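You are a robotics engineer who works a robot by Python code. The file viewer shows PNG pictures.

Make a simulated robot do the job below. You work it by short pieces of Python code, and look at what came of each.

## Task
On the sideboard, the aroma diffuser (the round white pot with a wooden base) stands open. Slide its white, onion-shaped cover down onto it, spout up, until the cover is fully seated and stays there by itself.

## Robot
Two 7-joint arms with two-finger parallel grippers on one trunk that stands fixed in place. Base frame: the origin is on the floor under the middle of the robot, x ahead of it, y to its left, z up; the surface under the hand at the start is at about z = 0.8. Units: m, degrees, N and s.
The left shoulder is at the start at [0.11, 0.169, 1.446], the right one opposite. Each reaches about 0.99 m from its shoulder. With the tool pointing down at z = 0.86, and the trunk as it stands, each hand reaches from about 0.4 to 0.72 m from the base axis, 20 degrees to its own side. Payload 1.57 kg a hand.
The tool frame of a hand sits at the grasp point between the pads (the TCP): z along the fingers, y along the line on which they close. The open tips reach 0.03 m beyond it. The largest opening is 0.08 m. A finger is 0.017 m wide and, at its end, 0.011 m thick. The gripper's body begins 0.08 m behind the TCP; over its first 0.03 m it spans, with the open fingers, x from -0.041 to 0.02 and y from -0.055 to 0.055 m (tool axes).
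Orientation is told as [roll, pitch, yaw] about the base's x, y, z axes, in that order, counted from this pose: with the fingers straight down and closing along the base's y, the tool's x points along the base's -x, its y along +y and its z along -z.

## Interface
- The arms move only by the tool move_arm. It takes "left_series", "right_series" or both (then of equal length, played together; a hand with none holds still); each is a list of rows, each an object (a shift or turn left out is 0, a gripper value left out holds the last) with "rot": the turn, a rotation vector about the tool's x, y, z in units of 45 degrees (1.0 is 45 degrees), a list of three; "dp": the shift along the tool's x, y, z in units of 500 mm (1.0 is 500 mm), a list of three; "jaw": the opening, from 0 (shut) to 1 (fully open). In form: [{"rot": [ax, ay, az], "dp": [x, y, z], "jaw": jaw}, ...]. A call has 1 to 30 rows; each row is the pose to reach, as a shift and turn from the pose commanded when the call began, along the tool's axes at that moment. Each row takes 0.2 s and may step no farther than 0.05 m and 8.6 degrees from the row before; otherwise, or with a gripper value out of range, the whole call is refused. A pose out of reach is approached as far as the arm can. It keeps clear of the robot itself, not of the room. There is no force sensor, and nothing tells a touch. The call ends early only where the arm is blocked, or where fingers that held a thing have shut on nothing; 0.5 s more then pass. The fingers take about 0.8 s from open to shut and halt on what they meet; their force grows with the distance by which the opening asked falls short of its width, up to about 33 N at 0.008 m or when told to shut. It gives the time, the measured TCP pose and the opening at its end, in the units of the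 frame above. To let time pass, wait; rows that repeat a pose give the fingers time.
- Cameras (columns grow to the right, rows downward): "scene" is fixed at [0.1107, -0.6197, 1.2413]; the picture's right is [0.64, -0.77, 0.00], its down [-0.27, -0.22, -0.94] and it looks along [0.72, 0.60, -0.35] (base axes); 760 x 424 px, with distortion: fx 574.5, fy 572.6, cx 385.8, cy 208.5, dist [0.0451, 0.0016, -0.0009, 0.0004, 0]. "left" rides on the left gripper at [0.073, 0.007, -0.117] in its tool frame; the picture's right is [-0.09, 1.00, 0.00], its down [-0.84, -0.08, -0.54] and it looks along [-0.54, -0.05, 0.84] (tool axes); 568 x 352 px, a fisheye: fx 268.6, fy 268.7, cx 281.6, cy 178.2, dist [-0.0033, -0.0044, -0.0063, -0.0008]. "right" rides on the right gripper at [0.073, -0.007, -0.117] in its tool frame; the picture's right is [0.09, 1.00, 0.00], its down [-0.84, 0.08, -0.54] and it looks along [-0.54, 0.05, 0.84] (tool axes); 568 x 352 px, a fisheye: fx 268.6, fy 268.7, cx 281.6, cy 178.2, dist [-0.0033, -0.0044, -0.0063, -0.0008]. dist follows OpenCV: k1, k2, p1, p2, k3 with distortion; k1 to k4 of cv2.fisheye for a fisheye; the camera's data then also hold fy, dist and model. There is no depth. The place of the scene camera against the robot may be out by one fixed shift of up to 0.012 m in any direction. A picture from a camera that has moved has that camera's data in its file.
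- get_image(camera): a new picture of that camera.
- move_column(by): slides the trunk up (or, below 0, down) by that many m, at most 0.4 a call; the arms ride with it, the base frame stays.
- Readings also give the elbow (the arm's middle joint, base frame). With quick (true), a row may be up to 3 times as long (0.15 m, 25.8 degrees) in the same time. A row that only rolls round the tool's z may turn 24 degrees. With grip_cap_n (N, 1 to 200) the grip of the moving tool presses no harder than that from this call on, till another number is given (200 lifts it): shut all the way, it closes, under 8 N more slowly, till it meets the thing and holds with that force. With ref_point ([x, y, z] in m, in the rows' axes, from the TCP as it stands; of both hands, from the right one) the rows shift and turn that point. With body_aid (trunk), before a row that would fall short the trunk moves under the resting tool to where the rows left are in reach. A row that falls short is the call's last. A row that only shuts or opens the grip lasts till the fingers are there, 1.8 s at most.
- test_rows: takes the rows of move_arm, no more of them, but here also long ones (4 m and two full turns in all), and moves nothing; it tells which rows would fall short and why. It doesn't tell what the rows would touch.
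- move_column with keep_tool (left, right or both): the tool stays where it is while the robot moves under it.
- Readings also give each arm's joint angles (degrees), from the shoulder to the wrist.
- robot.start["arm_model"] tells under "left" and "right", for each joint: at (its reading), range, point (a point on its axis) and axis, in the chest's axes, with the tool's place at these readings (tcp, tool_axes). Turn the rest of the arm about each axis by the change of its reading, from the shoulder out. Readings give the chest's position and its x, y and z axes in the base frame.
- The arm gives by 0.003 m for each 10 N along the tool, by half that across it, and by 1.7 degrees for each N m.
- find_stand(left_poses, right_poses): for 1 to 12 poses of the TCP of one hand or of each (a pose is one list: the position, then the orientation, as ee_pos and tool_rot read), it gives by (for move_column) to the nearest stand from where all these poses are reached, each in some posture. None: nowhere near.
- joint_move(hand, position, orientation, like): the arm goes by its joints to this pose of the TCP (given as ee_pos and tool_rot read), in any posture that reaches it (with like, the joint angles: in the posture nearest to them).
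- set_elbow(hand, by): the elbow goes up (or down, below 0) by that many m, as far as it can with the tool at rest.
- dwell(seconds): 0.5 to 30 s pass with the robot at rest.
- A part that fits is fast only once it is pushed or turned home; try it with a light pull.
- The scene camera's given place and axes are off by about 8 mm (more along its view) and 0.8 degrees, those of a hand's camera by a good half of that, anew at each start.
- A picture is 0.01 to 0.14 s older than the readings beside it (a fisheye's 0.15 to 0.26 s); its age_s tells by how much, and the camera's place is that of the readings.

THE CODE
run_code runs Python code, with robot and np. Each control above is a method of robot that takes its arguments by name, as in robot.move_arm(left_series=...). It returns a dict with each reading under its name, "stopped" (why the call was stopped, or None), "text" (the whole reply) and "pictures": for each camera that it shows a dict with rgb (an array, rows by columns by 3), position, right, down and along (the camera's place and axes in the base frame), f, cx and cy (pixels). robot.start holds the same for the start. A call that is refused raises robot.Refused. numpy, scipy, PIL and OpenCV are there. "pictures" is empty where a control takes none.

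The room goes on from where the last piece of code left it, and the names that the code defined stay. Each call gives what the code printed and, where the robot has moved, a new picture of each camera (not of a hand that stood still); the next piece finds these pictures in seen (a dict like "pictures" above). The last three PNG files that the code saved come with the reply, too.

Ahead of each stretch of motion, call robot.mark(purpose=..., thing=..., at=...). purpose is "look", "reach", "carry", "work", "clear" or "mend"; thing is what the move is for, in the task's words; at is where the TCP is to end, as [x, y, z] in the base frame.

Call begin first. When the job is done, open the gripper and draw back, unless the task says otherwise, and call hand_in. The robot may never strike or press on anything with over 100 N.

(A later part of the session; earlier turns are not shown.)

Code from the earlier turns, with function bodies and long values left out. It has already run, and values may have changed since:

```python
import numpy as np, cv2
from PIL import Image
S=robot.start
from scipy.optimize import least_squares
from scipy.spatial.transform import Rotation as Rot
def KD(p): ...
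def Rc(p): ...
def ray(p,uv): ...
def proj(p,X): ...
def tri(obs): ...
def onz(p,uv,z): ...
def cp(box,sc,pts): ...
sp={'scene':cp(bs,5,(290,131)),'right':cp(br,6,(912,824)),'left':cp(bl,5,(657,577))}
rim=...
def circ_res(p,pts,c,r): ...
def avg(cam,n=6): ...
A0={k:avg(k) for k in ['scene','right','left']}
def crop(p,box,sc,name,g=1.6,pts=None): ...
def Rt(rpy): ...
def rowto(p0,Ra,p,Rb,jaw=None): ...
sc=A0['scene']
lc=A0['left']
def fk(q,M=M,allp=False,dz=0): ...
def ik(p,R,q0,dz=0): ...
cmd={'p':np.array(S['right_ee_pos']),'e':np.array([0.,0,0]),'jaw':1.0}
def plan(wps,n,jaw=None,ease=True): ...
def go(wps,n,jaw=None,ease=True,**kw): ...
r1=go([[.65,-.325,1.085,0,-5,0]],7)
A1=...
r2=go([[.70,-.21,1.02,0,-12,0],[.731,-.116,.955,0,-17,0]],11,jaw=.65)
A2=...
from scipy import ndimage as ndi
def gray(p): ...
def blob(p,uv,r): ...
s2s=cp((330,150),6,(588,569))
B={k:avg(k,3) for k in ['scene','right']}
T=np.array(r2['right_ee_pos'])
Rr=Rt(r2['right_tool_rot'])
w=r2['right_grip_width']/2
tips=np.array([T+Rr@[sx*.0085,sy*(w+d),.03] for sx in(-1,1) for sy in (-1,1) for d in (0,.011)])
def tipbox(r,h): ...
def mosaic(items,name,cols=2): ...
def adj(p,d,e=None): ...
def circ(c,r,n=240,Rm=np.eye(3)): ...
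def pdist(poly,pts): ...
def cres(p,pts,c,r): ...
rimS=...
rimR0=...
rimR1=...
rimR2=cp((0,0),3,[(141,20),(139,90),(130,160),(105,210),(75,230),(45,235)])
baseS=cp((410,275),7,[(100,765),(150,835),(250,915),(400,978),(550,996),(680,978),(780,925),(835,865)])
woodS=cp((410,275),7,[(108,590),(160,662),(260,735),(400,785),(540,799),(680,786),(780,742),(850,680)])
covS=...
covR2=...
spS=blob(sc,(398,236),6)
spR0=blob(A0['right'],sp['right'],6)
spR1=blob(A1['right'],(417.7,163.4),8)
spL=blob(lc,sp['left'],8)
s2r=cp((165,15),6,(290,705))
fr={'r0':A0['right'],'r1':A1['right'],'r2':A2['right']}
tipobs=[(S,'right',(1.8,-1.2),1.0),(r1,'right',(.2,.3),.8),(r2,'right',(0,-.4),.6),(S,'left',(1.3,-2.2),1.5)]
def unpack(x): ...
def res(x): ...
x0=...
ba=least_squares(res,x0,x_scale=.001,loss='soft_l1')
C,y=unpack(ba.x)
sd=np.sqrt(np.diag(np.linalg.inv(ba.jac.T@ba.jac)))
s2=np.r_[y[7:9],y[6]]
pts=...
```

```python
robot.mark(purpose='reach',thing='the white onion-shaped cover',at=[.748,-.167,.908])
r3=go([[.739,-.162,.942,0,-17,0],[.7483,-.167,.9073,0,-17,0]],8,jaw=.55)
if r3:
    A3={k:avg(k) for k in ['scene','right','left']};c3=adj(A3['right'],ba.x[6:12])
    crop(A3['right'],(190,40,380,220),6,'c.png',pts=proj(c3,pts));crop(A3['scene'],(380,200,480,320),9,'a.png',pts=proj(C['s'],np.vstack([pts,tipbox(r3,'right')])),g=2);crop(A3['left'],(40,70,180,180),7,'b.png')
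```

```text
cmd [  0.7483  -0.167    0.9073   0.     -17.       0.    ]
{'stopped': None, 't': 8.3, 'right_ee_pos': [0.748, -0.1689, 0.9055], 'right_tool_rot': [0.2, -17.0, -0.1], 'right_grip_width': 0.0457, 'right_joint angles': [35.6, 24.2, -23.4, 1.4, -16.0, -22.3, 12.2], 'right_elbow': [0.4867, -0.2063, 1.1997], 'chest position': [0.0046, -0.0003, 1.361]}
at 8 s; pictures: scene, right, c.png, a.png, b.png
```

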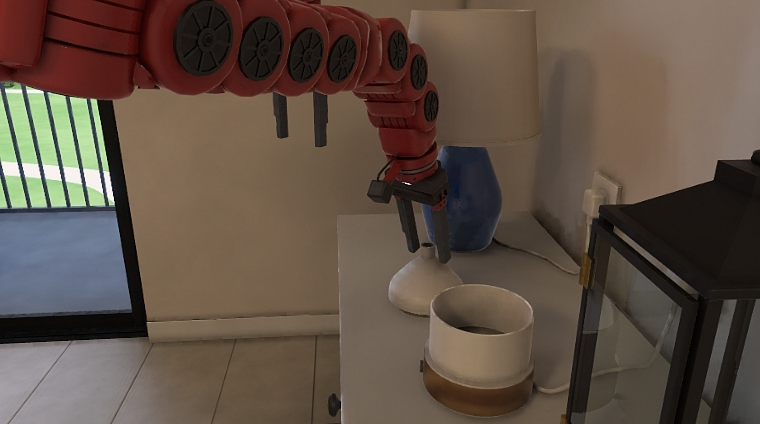

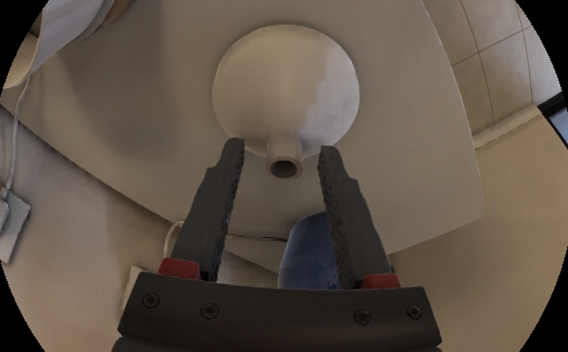

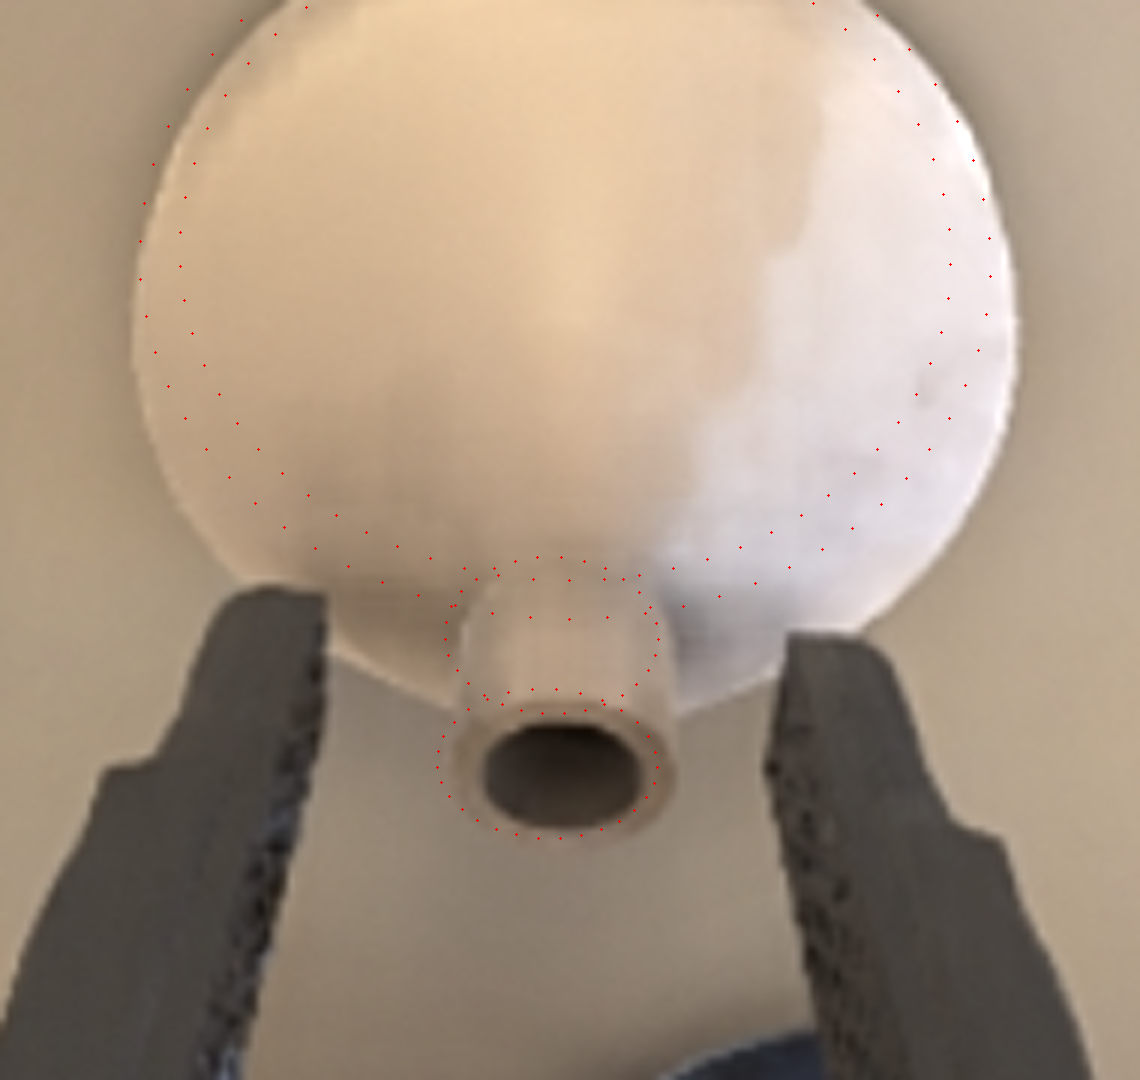

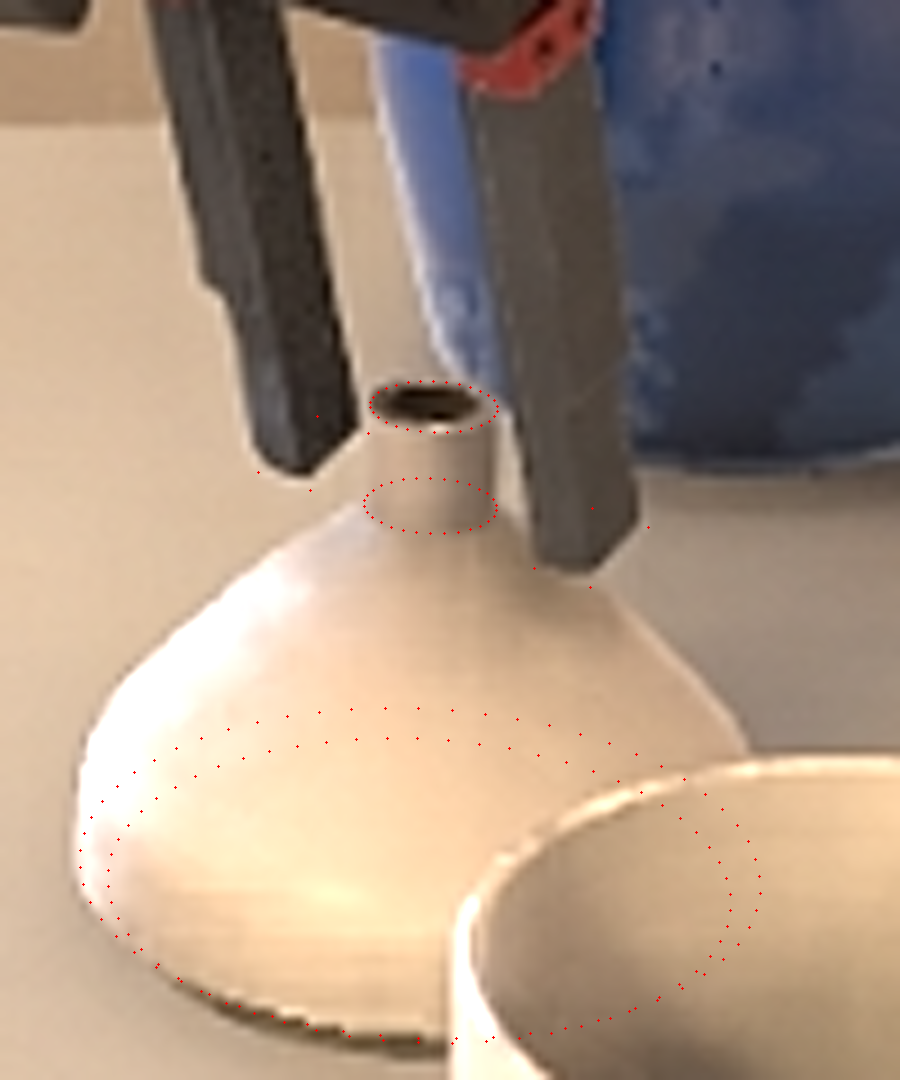

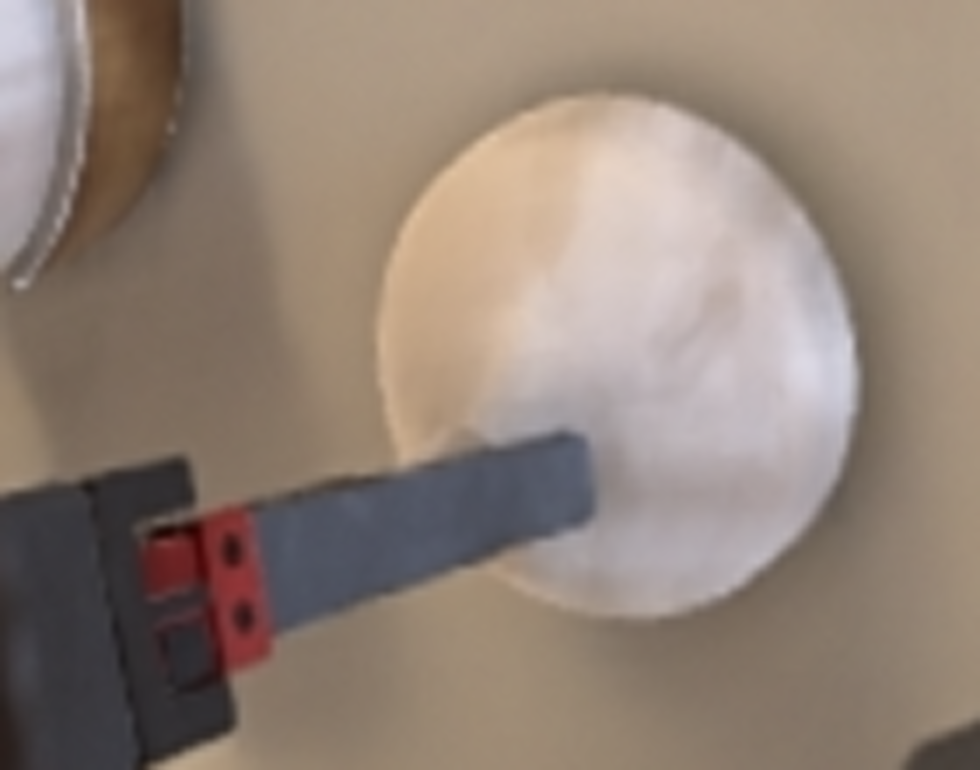

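```python
r4=go([[.7483,-.1655,.9073,0,-17,0]],5,jaw=0.0,ease=False)
if r4:
    A4={k:avg(k) for k in ['scene','right']};c4=adj(A4['right'],ba.x[6:12])
    crop(A4['right'],(190,10,380,200),6,'c.png');crop(A4['scene'],(380,200,480,320),9,'a.png',pts=proj(C['s'],pts),g=2);crop(A3['right'],(190,10,380,200),6,'b.png')
```

```text
cmd [  0.7483  -0.1655   0.9073   0.     -17.       0.    ]
{'stopped': None, 't': 9.9, 'right_ee_pos': [0.7471, -0.1665, 0.9064], 'right_tool_rot': [0.2, -16.8, 0.0], 'right_grip_width': 0.0208, 'right_joint angles': [35.1, 24.3, -23.2, 1.5, -15.8, -22.4, 12.2], 'right_elbow': [0.4864, -0.2016, 1.1986], 'chest position': [0.0045, -0.0003, 1.361]}
at 10 s; pictures: scene, right, c.png, a.png, b.png
```

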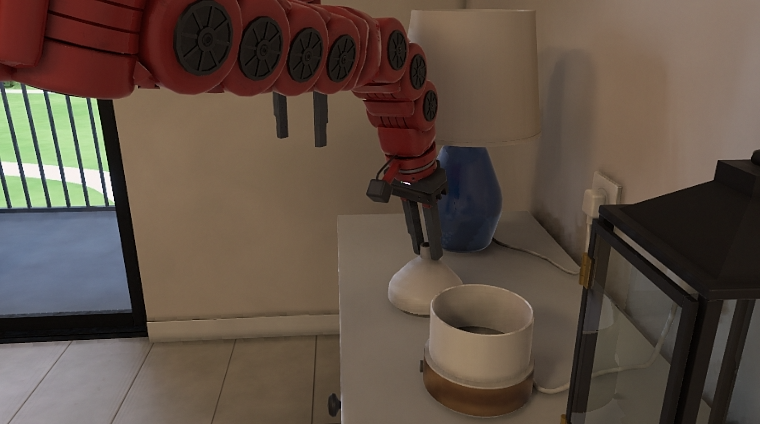

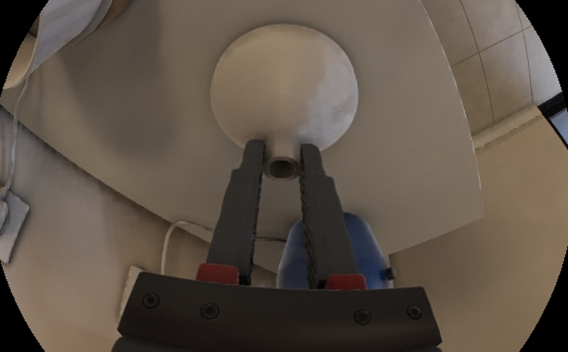

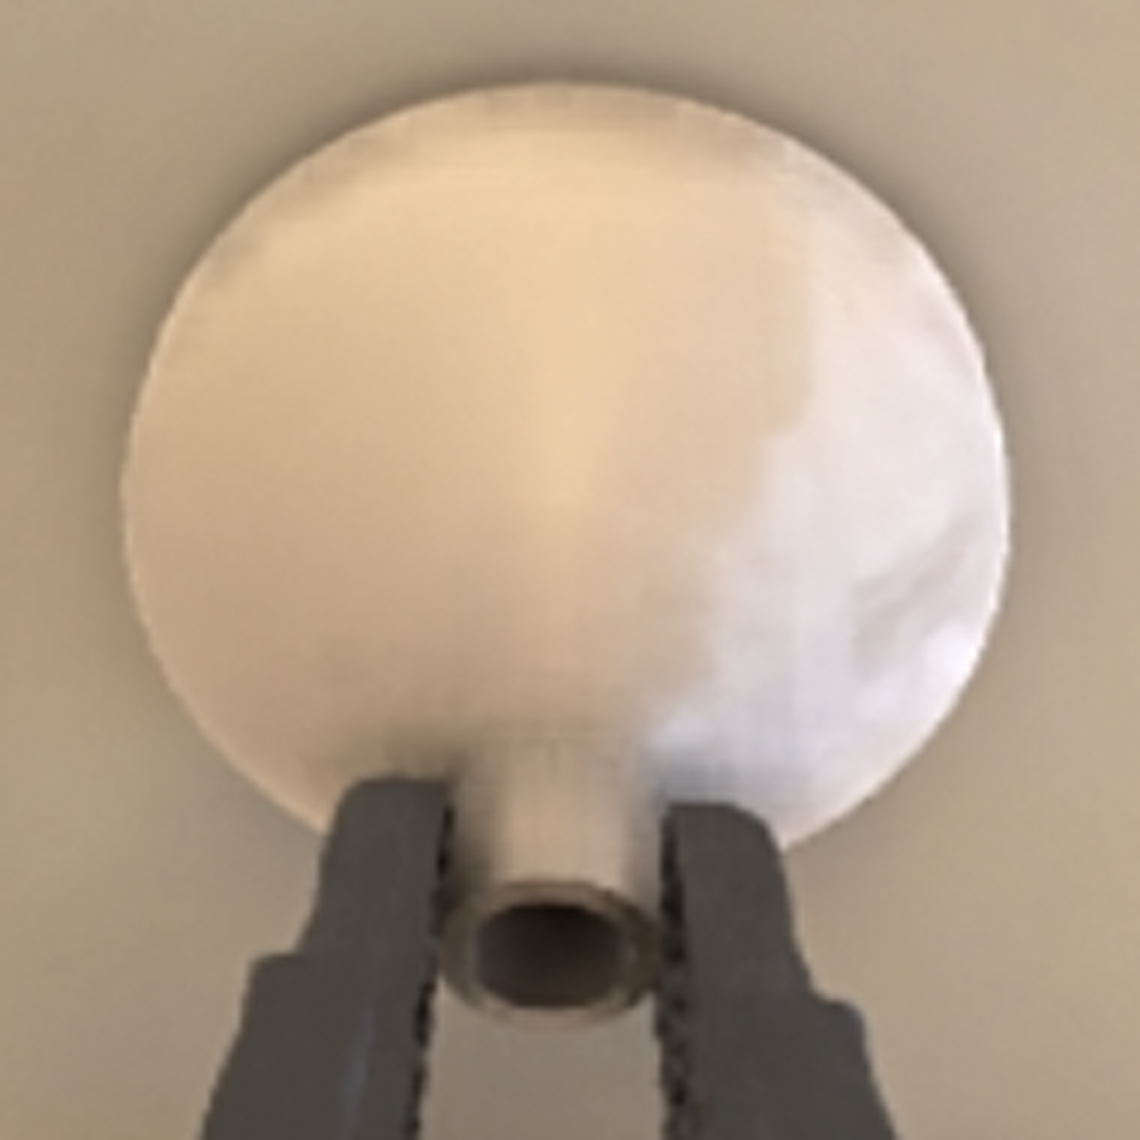

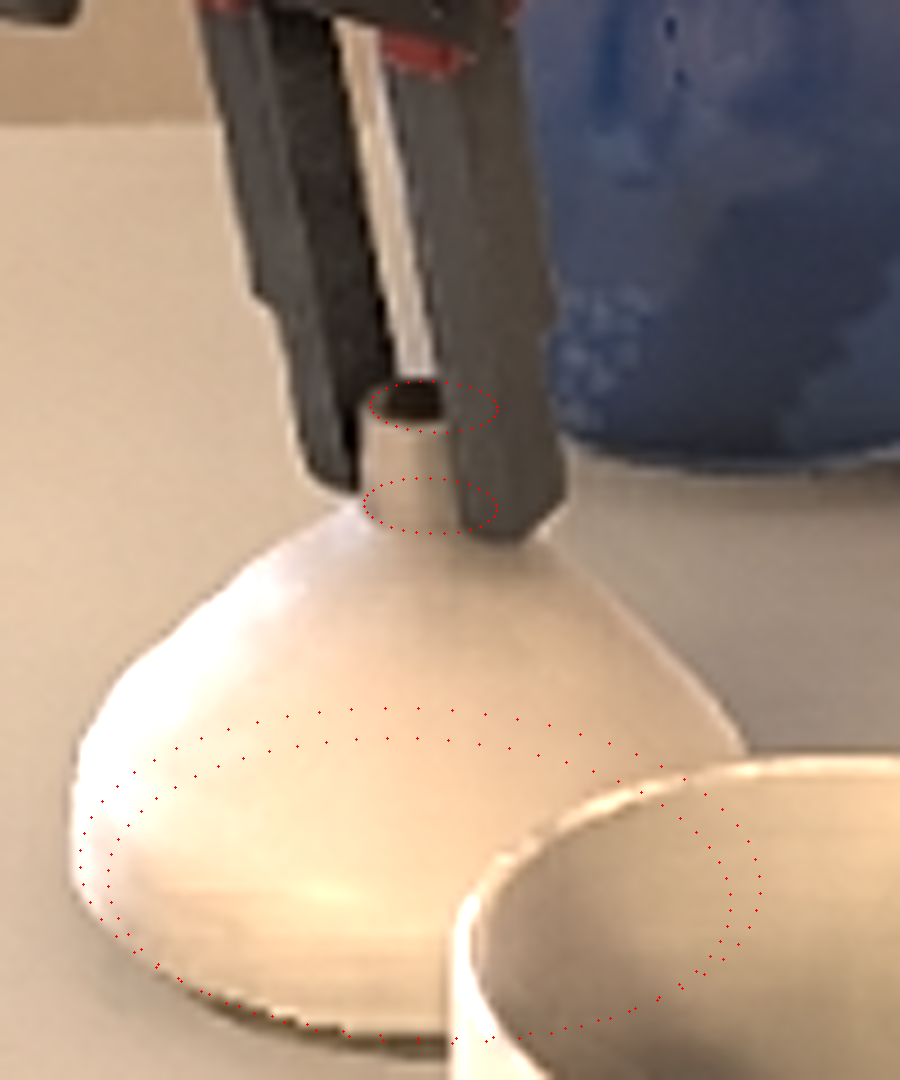

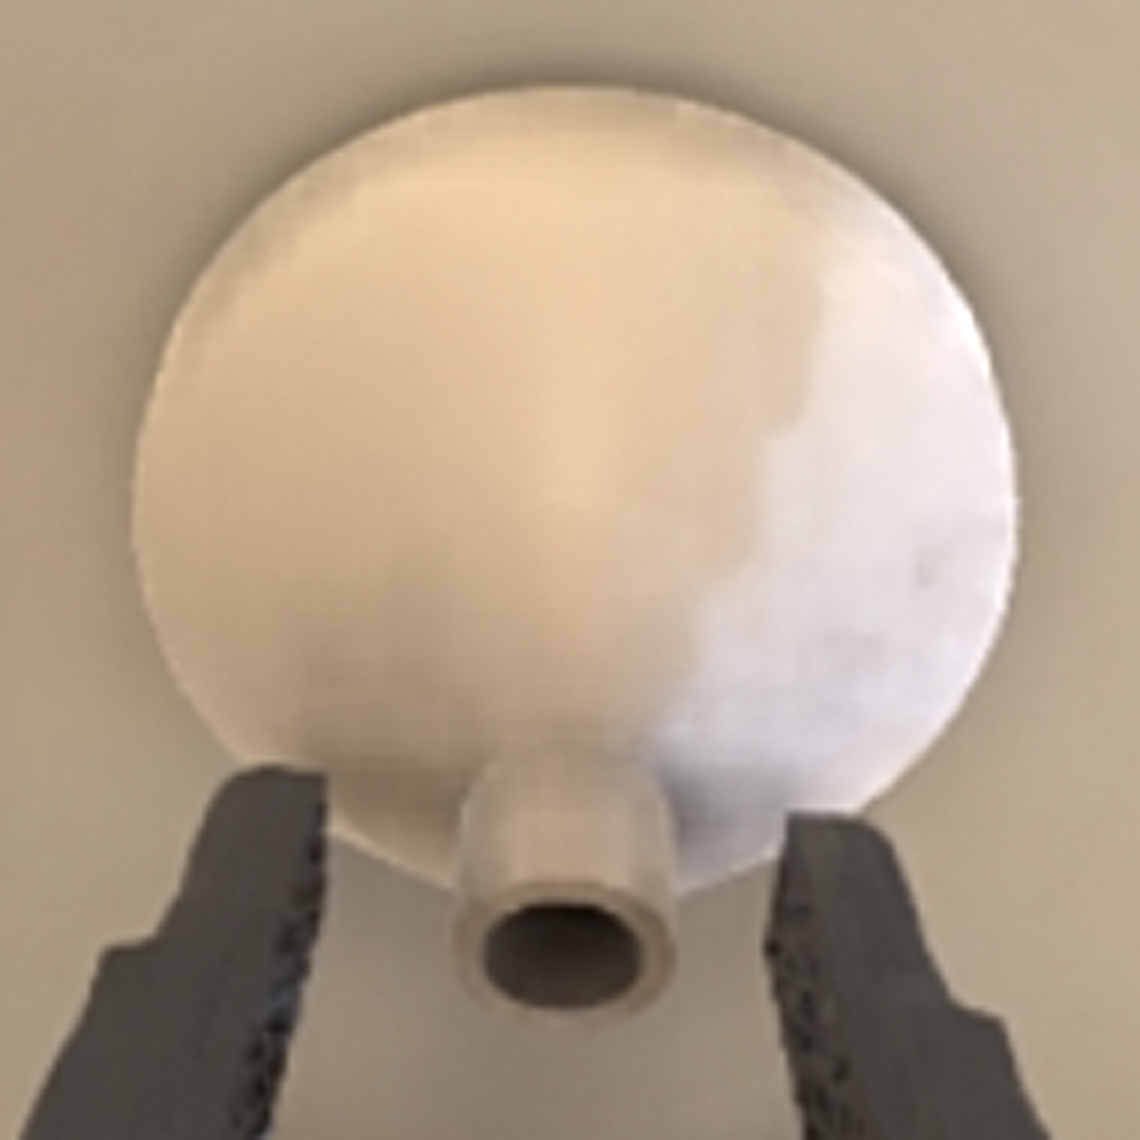

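```python
robot.mark(purpose='carry',thing='the white onion-shaped cover, onto the aroma diffuser',at=[.622,-.330,1.003])
r5=go([[.744,-.170,.985,0,-17,-1],[.715,-.21,1.033,0,-17,-7],[.66,-.283,1.036,0,-17,-16],[.6230,-.3296,1.025,0,-17,-20]],18)
if r5:
    A5={k:avg(k) for k in ['scene','right','left']};c5=adj(A5['right'],ba.x[6:12])
    crop(A5['right'],(190,0,380,190),6,'c.png',pts=proj(c5,circ(y[:3],y[3],90)));crop(A5['scene'],(410,175,560,345),7,'a.png');crop(A5['left'],(0,20,110,150),7,'b.png')
```

```text
cmd [  0.623   -0.3296   1.025    0.     -17.     -20.    ]
{'stopped': None, 't': 14.4, 'right_ee_pos': [0.6211, -0.3313, 1.0234], 'right_tool_rot': [0.1, -16.7, -19.9], 'right_grip_width': 0.0208, 'right_joint angles': [38.5, 13.3, -30.7, 23.8, -57.3, -38.9, -20.3], 'right_elbow': [0.4149, -0.1864, 1.1853], 'chest position': [0.0043, -0.0005, 1.3605]}
at 14 s; pictures: scene, right, c.png, a.png, b.png
```

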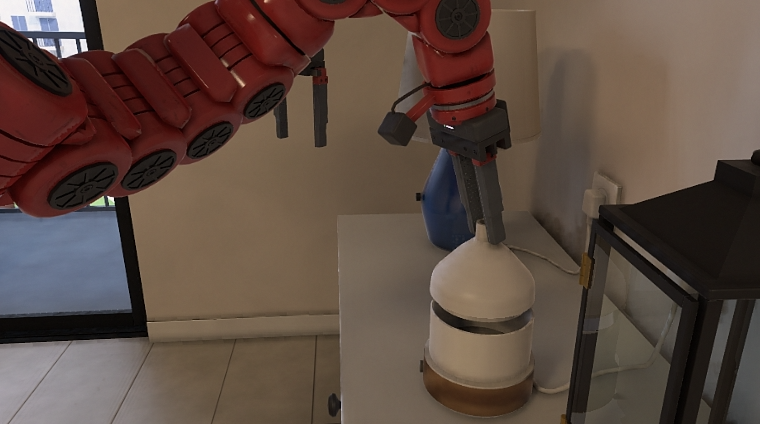

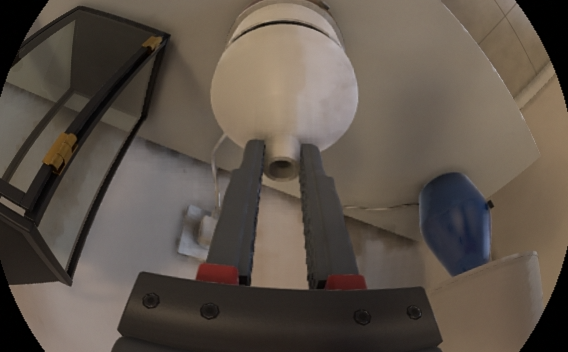

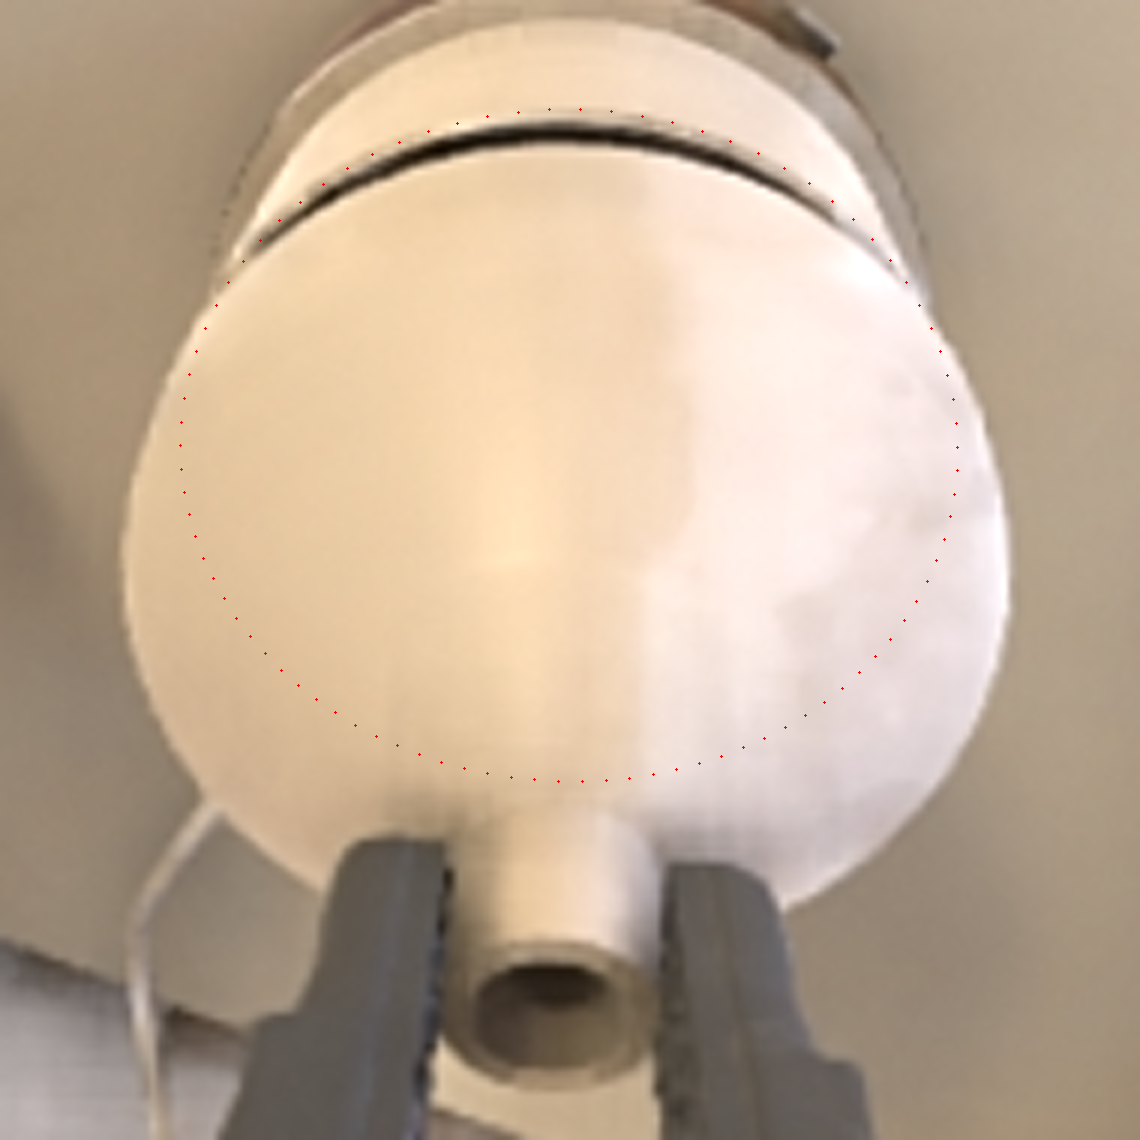

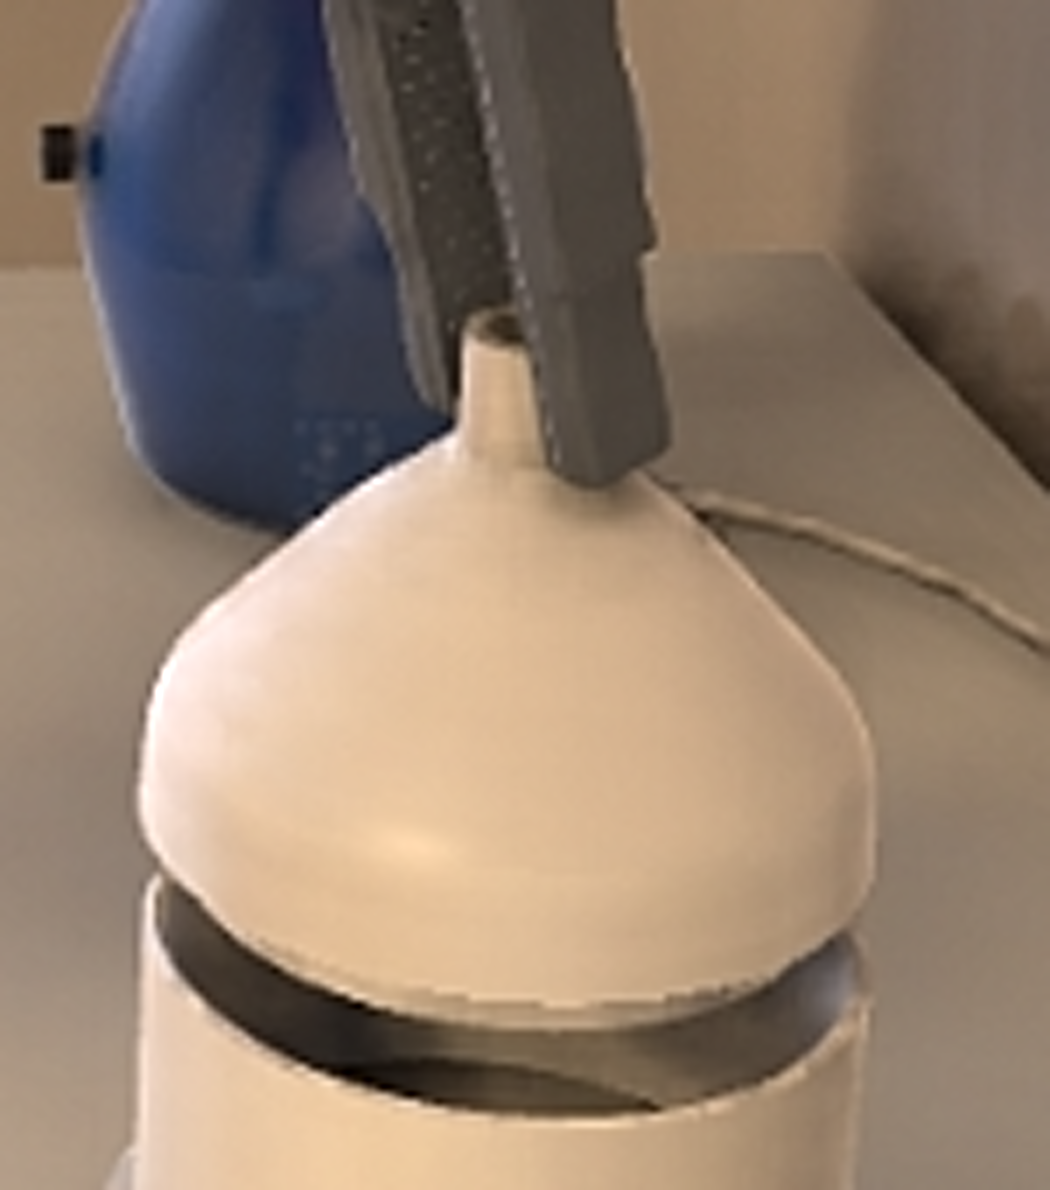

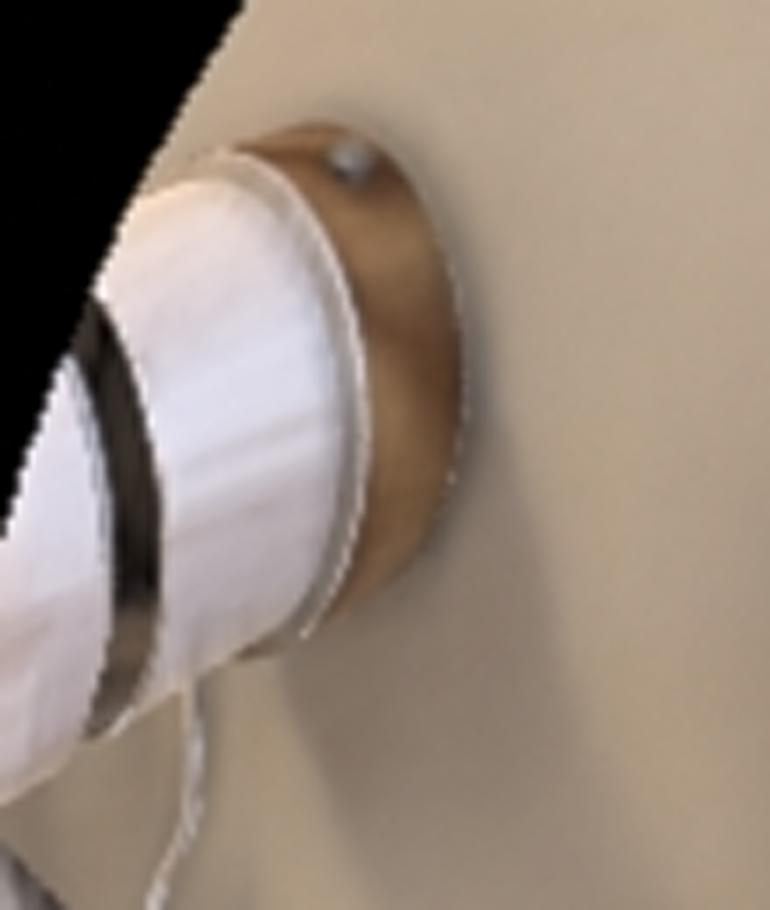

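```python
def edges(p,cam,c,r,a0,a1,sign,w=2.5,n=25,ridge=False):
    g=gray(p);out=[]
    for a in np.radians(np.linspace(a0,a1,n)):
        f=lambda a:proj(cam,np.array(c)+r*np.array([np.cos(a),np.sin(a),0]))[0]
        u=f(a);t=f(a+.01)-f(a-.01);nn=np.array([t[1],-t[0]]);nn/=np.linalg.norm(nn)
        if nn@(u-proj(cam,c)[0])<0: nn=-nn
        s=np.arange(-w,w+.01,.05);tt=np.array([-nn[1],nn[0]])
        pr=np.mean([ndi.map_coordinates(g,(u+k*tt+s[:,None]*nn).T[::-1],order=3,mode='nearest') for k in(-1.5,0,1.5)],0)
        d=pr if ridge else np.gradient(pr)*sign
        i=d.argmax()
        if 0<i<len(s)-1: out.append(u+s[i]*nn)
    return np.array(out)
pot=y[:3].copy()
def covpose(r):
    R4=Rt(r4['right_tool_rot']);v=R4.T@(np.array([s2[0],s2[1]+.001,y[23]])-r4['right_ee_pos'])
    return np.array(r['right_ee_pos'])+Rt(r['right_tool_rot'])@v
cv5=covpose(r5);print('by readings',cv5,cv5-pot)
eC=edges(A5['right'],c5,cv5,.058,160-50,160+50,-1,w=2.5)
eP=edges(A5['right'],c5,pot,.0555,160-42,160+38,+1,w=2.5)
eW=edges(A5['right'],c5,[*pot[:2],y[22]],.058,160-55,160+55,-1,w=3)
eCs=cp((410,175),7,[(155,850),(200,905),(260,943),(340,976),(420,994),(500,1002),(570,1004),(650,997),(720,986),(790,960),(835,932),(865,895)])
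eLs=cp((410,175),7,[(300,975),(370,1005),(450,1024),(550,1031),(650,1024),(720,1005),(770,982)])
ePs=edges(A0['scene'],C['s'],pot,.057,0,350,1,w=2,n=50,ridge=True)
crop(A5['right'],(215,0,355,70),9,'a.png',pts=np.vstack([eC,eP,eW]),g=1.3)
def fit(cam,pts,z,r,x0):
    o=least_squares(lambda q:cres(cam,pts,[q[0],q[1],z],r),x0[:2],x_scale=.001,loss='soft_l1',f_scale=.3);return o.x,o.fun.std().round(2)
for ro in [.0578,.0585]:
  for ri in [.0555,.056]:
    a=fit(c5,eC,cv5[2],ro,pot);b=fit(c5,eP,pot[2],ri,pot);c=fit(c5,eW,y[22],ro,pot)
    print(ro,ri,'hand: cover-rim',a[0]-b[0],'cover-wallfoot',a[0]-c[0],a[1],b[1],c[1])
  a=fit(C['s'],eCs,cv5[2],ro,pot);b=fit(C['s'],ePs,pot[2],.057,pot);print('scene',a[0]-b[0],a[1],b[1])
g=gray(A5['scene'])
def sil(g,v,u0,sign,w=3):
    s=np.arange(u0-w,u0+w,.05);pr=np.mean([ndi.map_coordinates(g,[s*0+v+k,s],order=3) for k in(-1,0,1)],0);return s[(np.gradient(pr)*sign).argmax()]
def sides(g,rows):
  for v,ul,ur in rows:
    a,b=sil(g,v,ul,1),sil(g,v,ur,-1);d=ray(C['s'],[(a,v),(b,v)]);az=np.arctan2(d[:,1],d[:,0]);D=np.linalg.norm((pot-C['s']['position'])[:2]);a0=np.arctan2(*(pot-C['s']['position'])[1::-1])
    print(v,round(a,2),round(b,2),'mm left,right',(np.sin(az-a0)*D*1000).round(2),'mid',round((az.mean()-a0)*D*1000,2))
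sides(g,[(284,430,535),(288,430,535),(291,430,535),(322,430,533),(328,430,533),(334,429,532)])
o=least_squares(lambda q:cres(C['s'],eLs,[*a[0],q[0]],q[1]),[.92,.054],x_scale=.001);print('lip',o.x,cv5[2]-o.x[0])
```

```text
by readings [ 0.6275 -0.3332  0.926 ] [-0.0011 -0.0006  0.0212]
0.0578 0.0555 hand: cover-rim [-0.0006  0.0007] cover-wallfoot [-0.0018  0.0012] 0.39 0.63 0.22
0.0578 0.056 hand: cover-rim [-0.0011  0.0009] cover-wallfoot [-0.0018  0.0012] 0.39 0.59 0.22
scene [-0.0013  0.0007] 0.35 0.35
0.0585 0.0555 hand: cover-rim [0.0001 0.0005] cover-wallfoot [-0.0018  0.0012] 0.37 0.63 0.14
0.0585 0.056 hand: cover-rim [-0.0004  0.0007] cover-wallfoot [-0.0018  0.0012] 0.37 0.59 0.14
scene [-0.0006  0.0013] 0.34 0.35
284 429.65 534.5 mm left,right [ 59.84 -55.56] mid 2.15
288 429.4 534.65 mm left,right [ 59.97 -56.15] mid 1.91
291 429.5 534.6 mm left,right [ 59.73 -56.43] mid 1.66
322 429.5 533.5 mm left,right [ 58.45 -58.71] mid -0.13
328 429.4 532.7 mm left,right [ 58.32 -58.53] mid -0.1
334 429.3 532.25 mm left,right [ 58.19 -58.72] mid -0.27
lip [0.9177 0.0521] 0.008225894859402283
at 14 s; pictures: a.png
```

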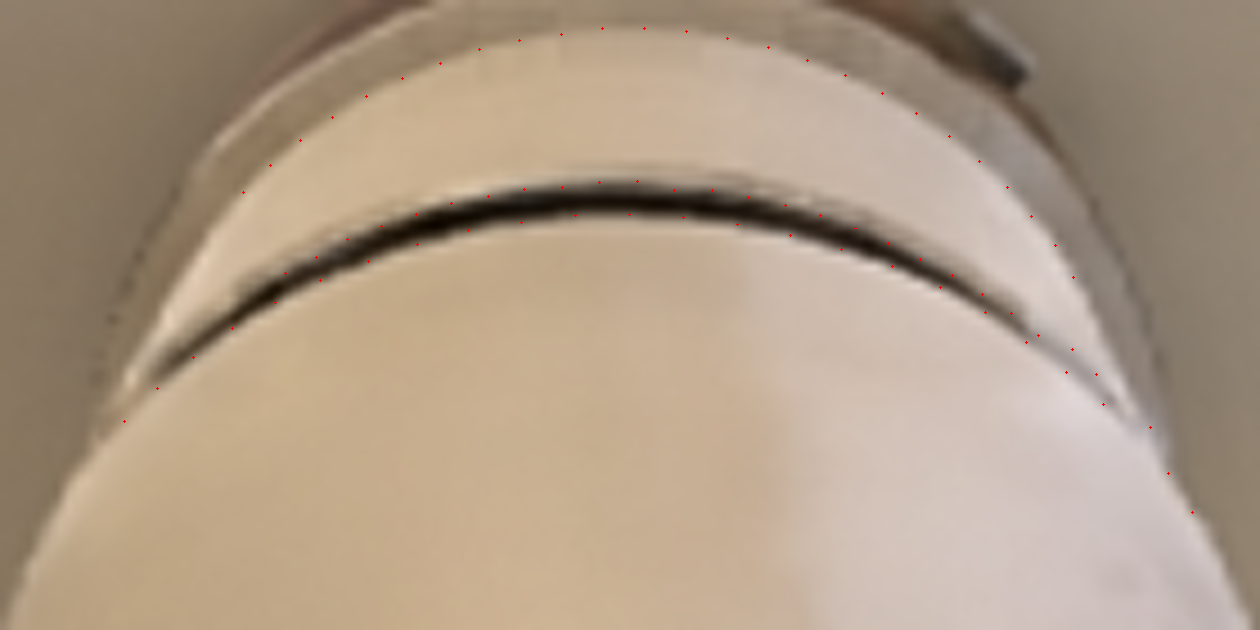

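```python
w=np.r_[cmd['p'],cmd['e']]
r6=go([w+[.0009,-.0011,-.008,0,0,0],w+[.0009,-.0011,-.016,0,0,0]],6)
def look(r):
    A={k:avg(k) for k in ['scene','right','left']}
    crop(A['right'],(190,0,380,190),6,'c.png',g=1.3);crop(A['scene'],(405,205,560,424),6,'a.png');crop(A['left'],(0,20,110,150),7,'b.png',g=1.3);return A
if r6:
    A6=look(r6);sides(gray(A6['scene']),[(296,430,534),(300,430,534),(303,430,534),(322,430,533),(328,430,533),(334,429,532)])
```

```text
cmd [  0.6239  -0.3307   1.009    0.     -17.     -20.    ]
{'stopped': None, 't': 16.0, 'right_ee_pos': [0.6213, -0.3315, 1.0079], 'right_tool_rot': [0.1, -16.7, -19.9], 'right_grip_width': 0.0208, 'right_joint angles': [39.1, 12.7, -30.5, 23.5, -56.0, -38.0, -19.6], 'right_elbow': [0.4123, -0.1897, 1.1776], 'chest position': [0.0043, -0.0005, 1.3605]}
296 430.05 534.15 mm left,right [ 58.9  -56.51] mid 1.2
300 429.7 534.55 mm left,right [ 59.13 -57.37] mid 0.88
303 430.0 534.5 mm left,right [ 58.67 -57.65] mid 0.51
322 429.5 533.55 mm left,right [ 58.45 -58.76] mid -0.16
328 429.4 532.65 mm left,right [ 58.32 -58.47] mid -0.08
334 429.3 532.25 mm left,right [ 58.19 -58.72] mid -0.27
at 16 s; pictures: scene, right, c.png, a.png, b.png
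```

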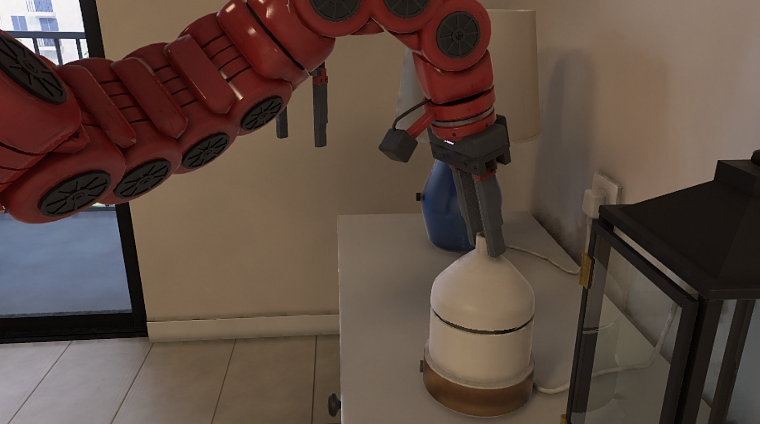

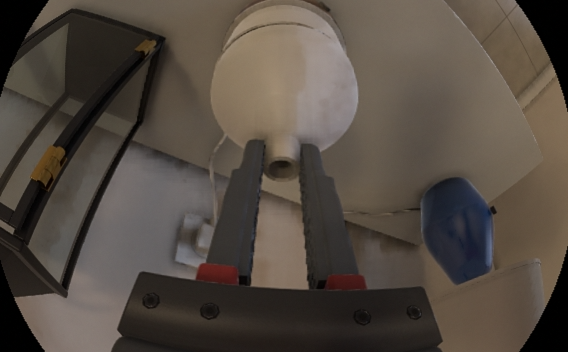

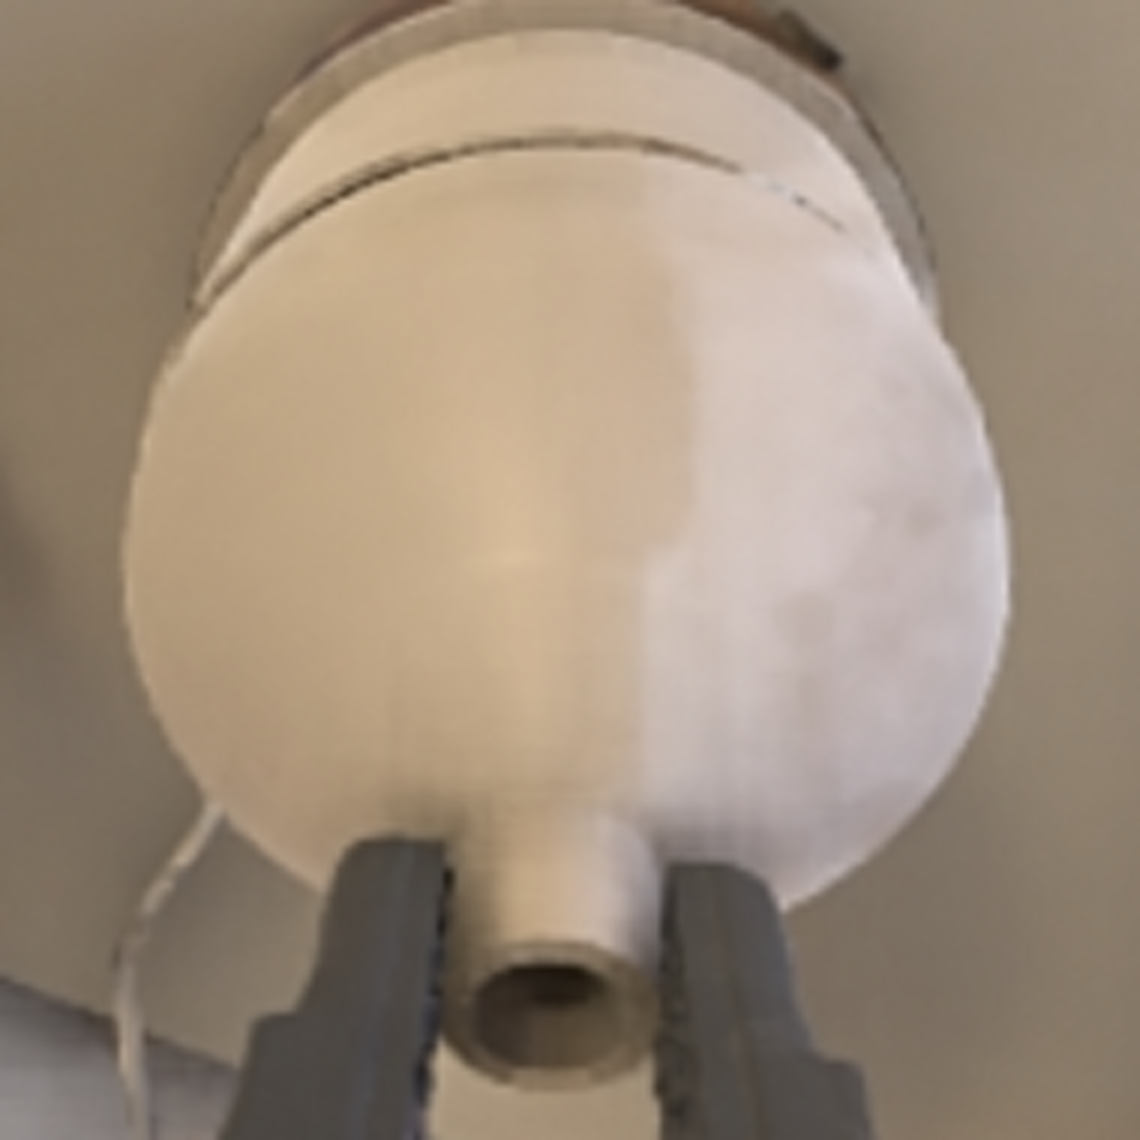

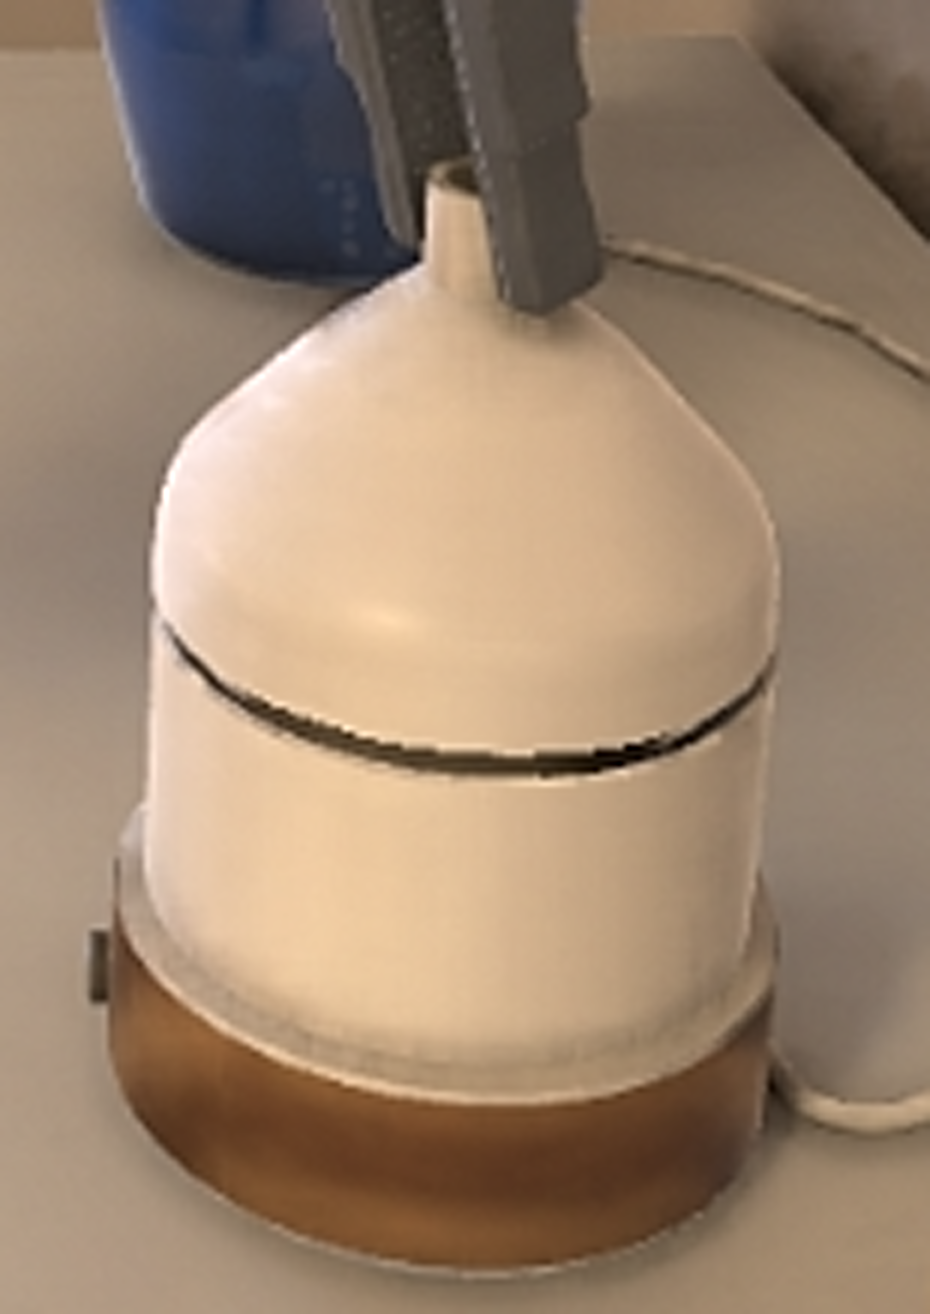

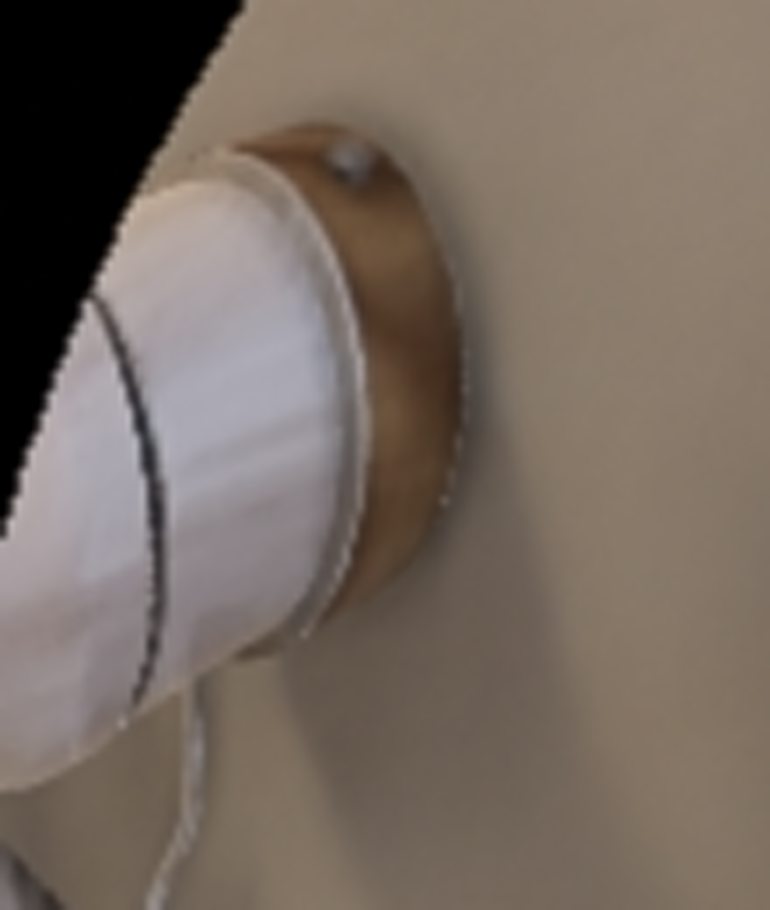

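```python
robot.mark(purpose='work',thing='the cover: press it home on the aroma diffuser',at=[.622,-.332,1.002])
w6=np.r_[cmd['p'],cmd['e']]
r7=go([w6+[.0001,-.0005,-.005,0,0,0],w6+[.0005,-.0007,-.013,0,0,0]],7)
if r7:
    A7=look(r7);sides(gray(A7['scene']),[(300,430,534),(304,430,534),(307,430,534),(322,430,533),(328,430,533),(334,429,532)])
```

```text
cmd [  0.6244  -0.3314   0.996    0.     -17.     -20.    ]
{'stopped': None, 't': 17.6, 'right_ee_pos': [0.6222, -0.332, 1.0027], 'right_tool_rot': [0.2, -17.1, -19.9], 'right_grip_width': 0.0208, 'right_joint angles': [39.6, 12.5, -30.3, 23.2, -55.1, -37.6, -19.1], 'right_elbow': [0.4125, -0.1904, 1.1722], 'chest position': [0.002, 0.0001, 1.3597]}
300 430.5 534.2 mm left,right [ 58.22 -57.  ] mid 0.61
304 429.9 534.55 mm left,right [ 58.74 -57.82] mid 0.46
307 430.35 534.55 mm left,right [ 58.1  -58.15] mid -0.03
322 429.45 533.5 mm left,right [ 58.51 -58.71] mid -0.1
328 429.4 532.65 mm left,right [ 58.32 -58.47] mid -0.08
334 429.3 532.25 mm left,right [ 58.19 -58.72] mid -0.27
at 18 s; pictures: scene, right, c.png, a.png, b.png
```

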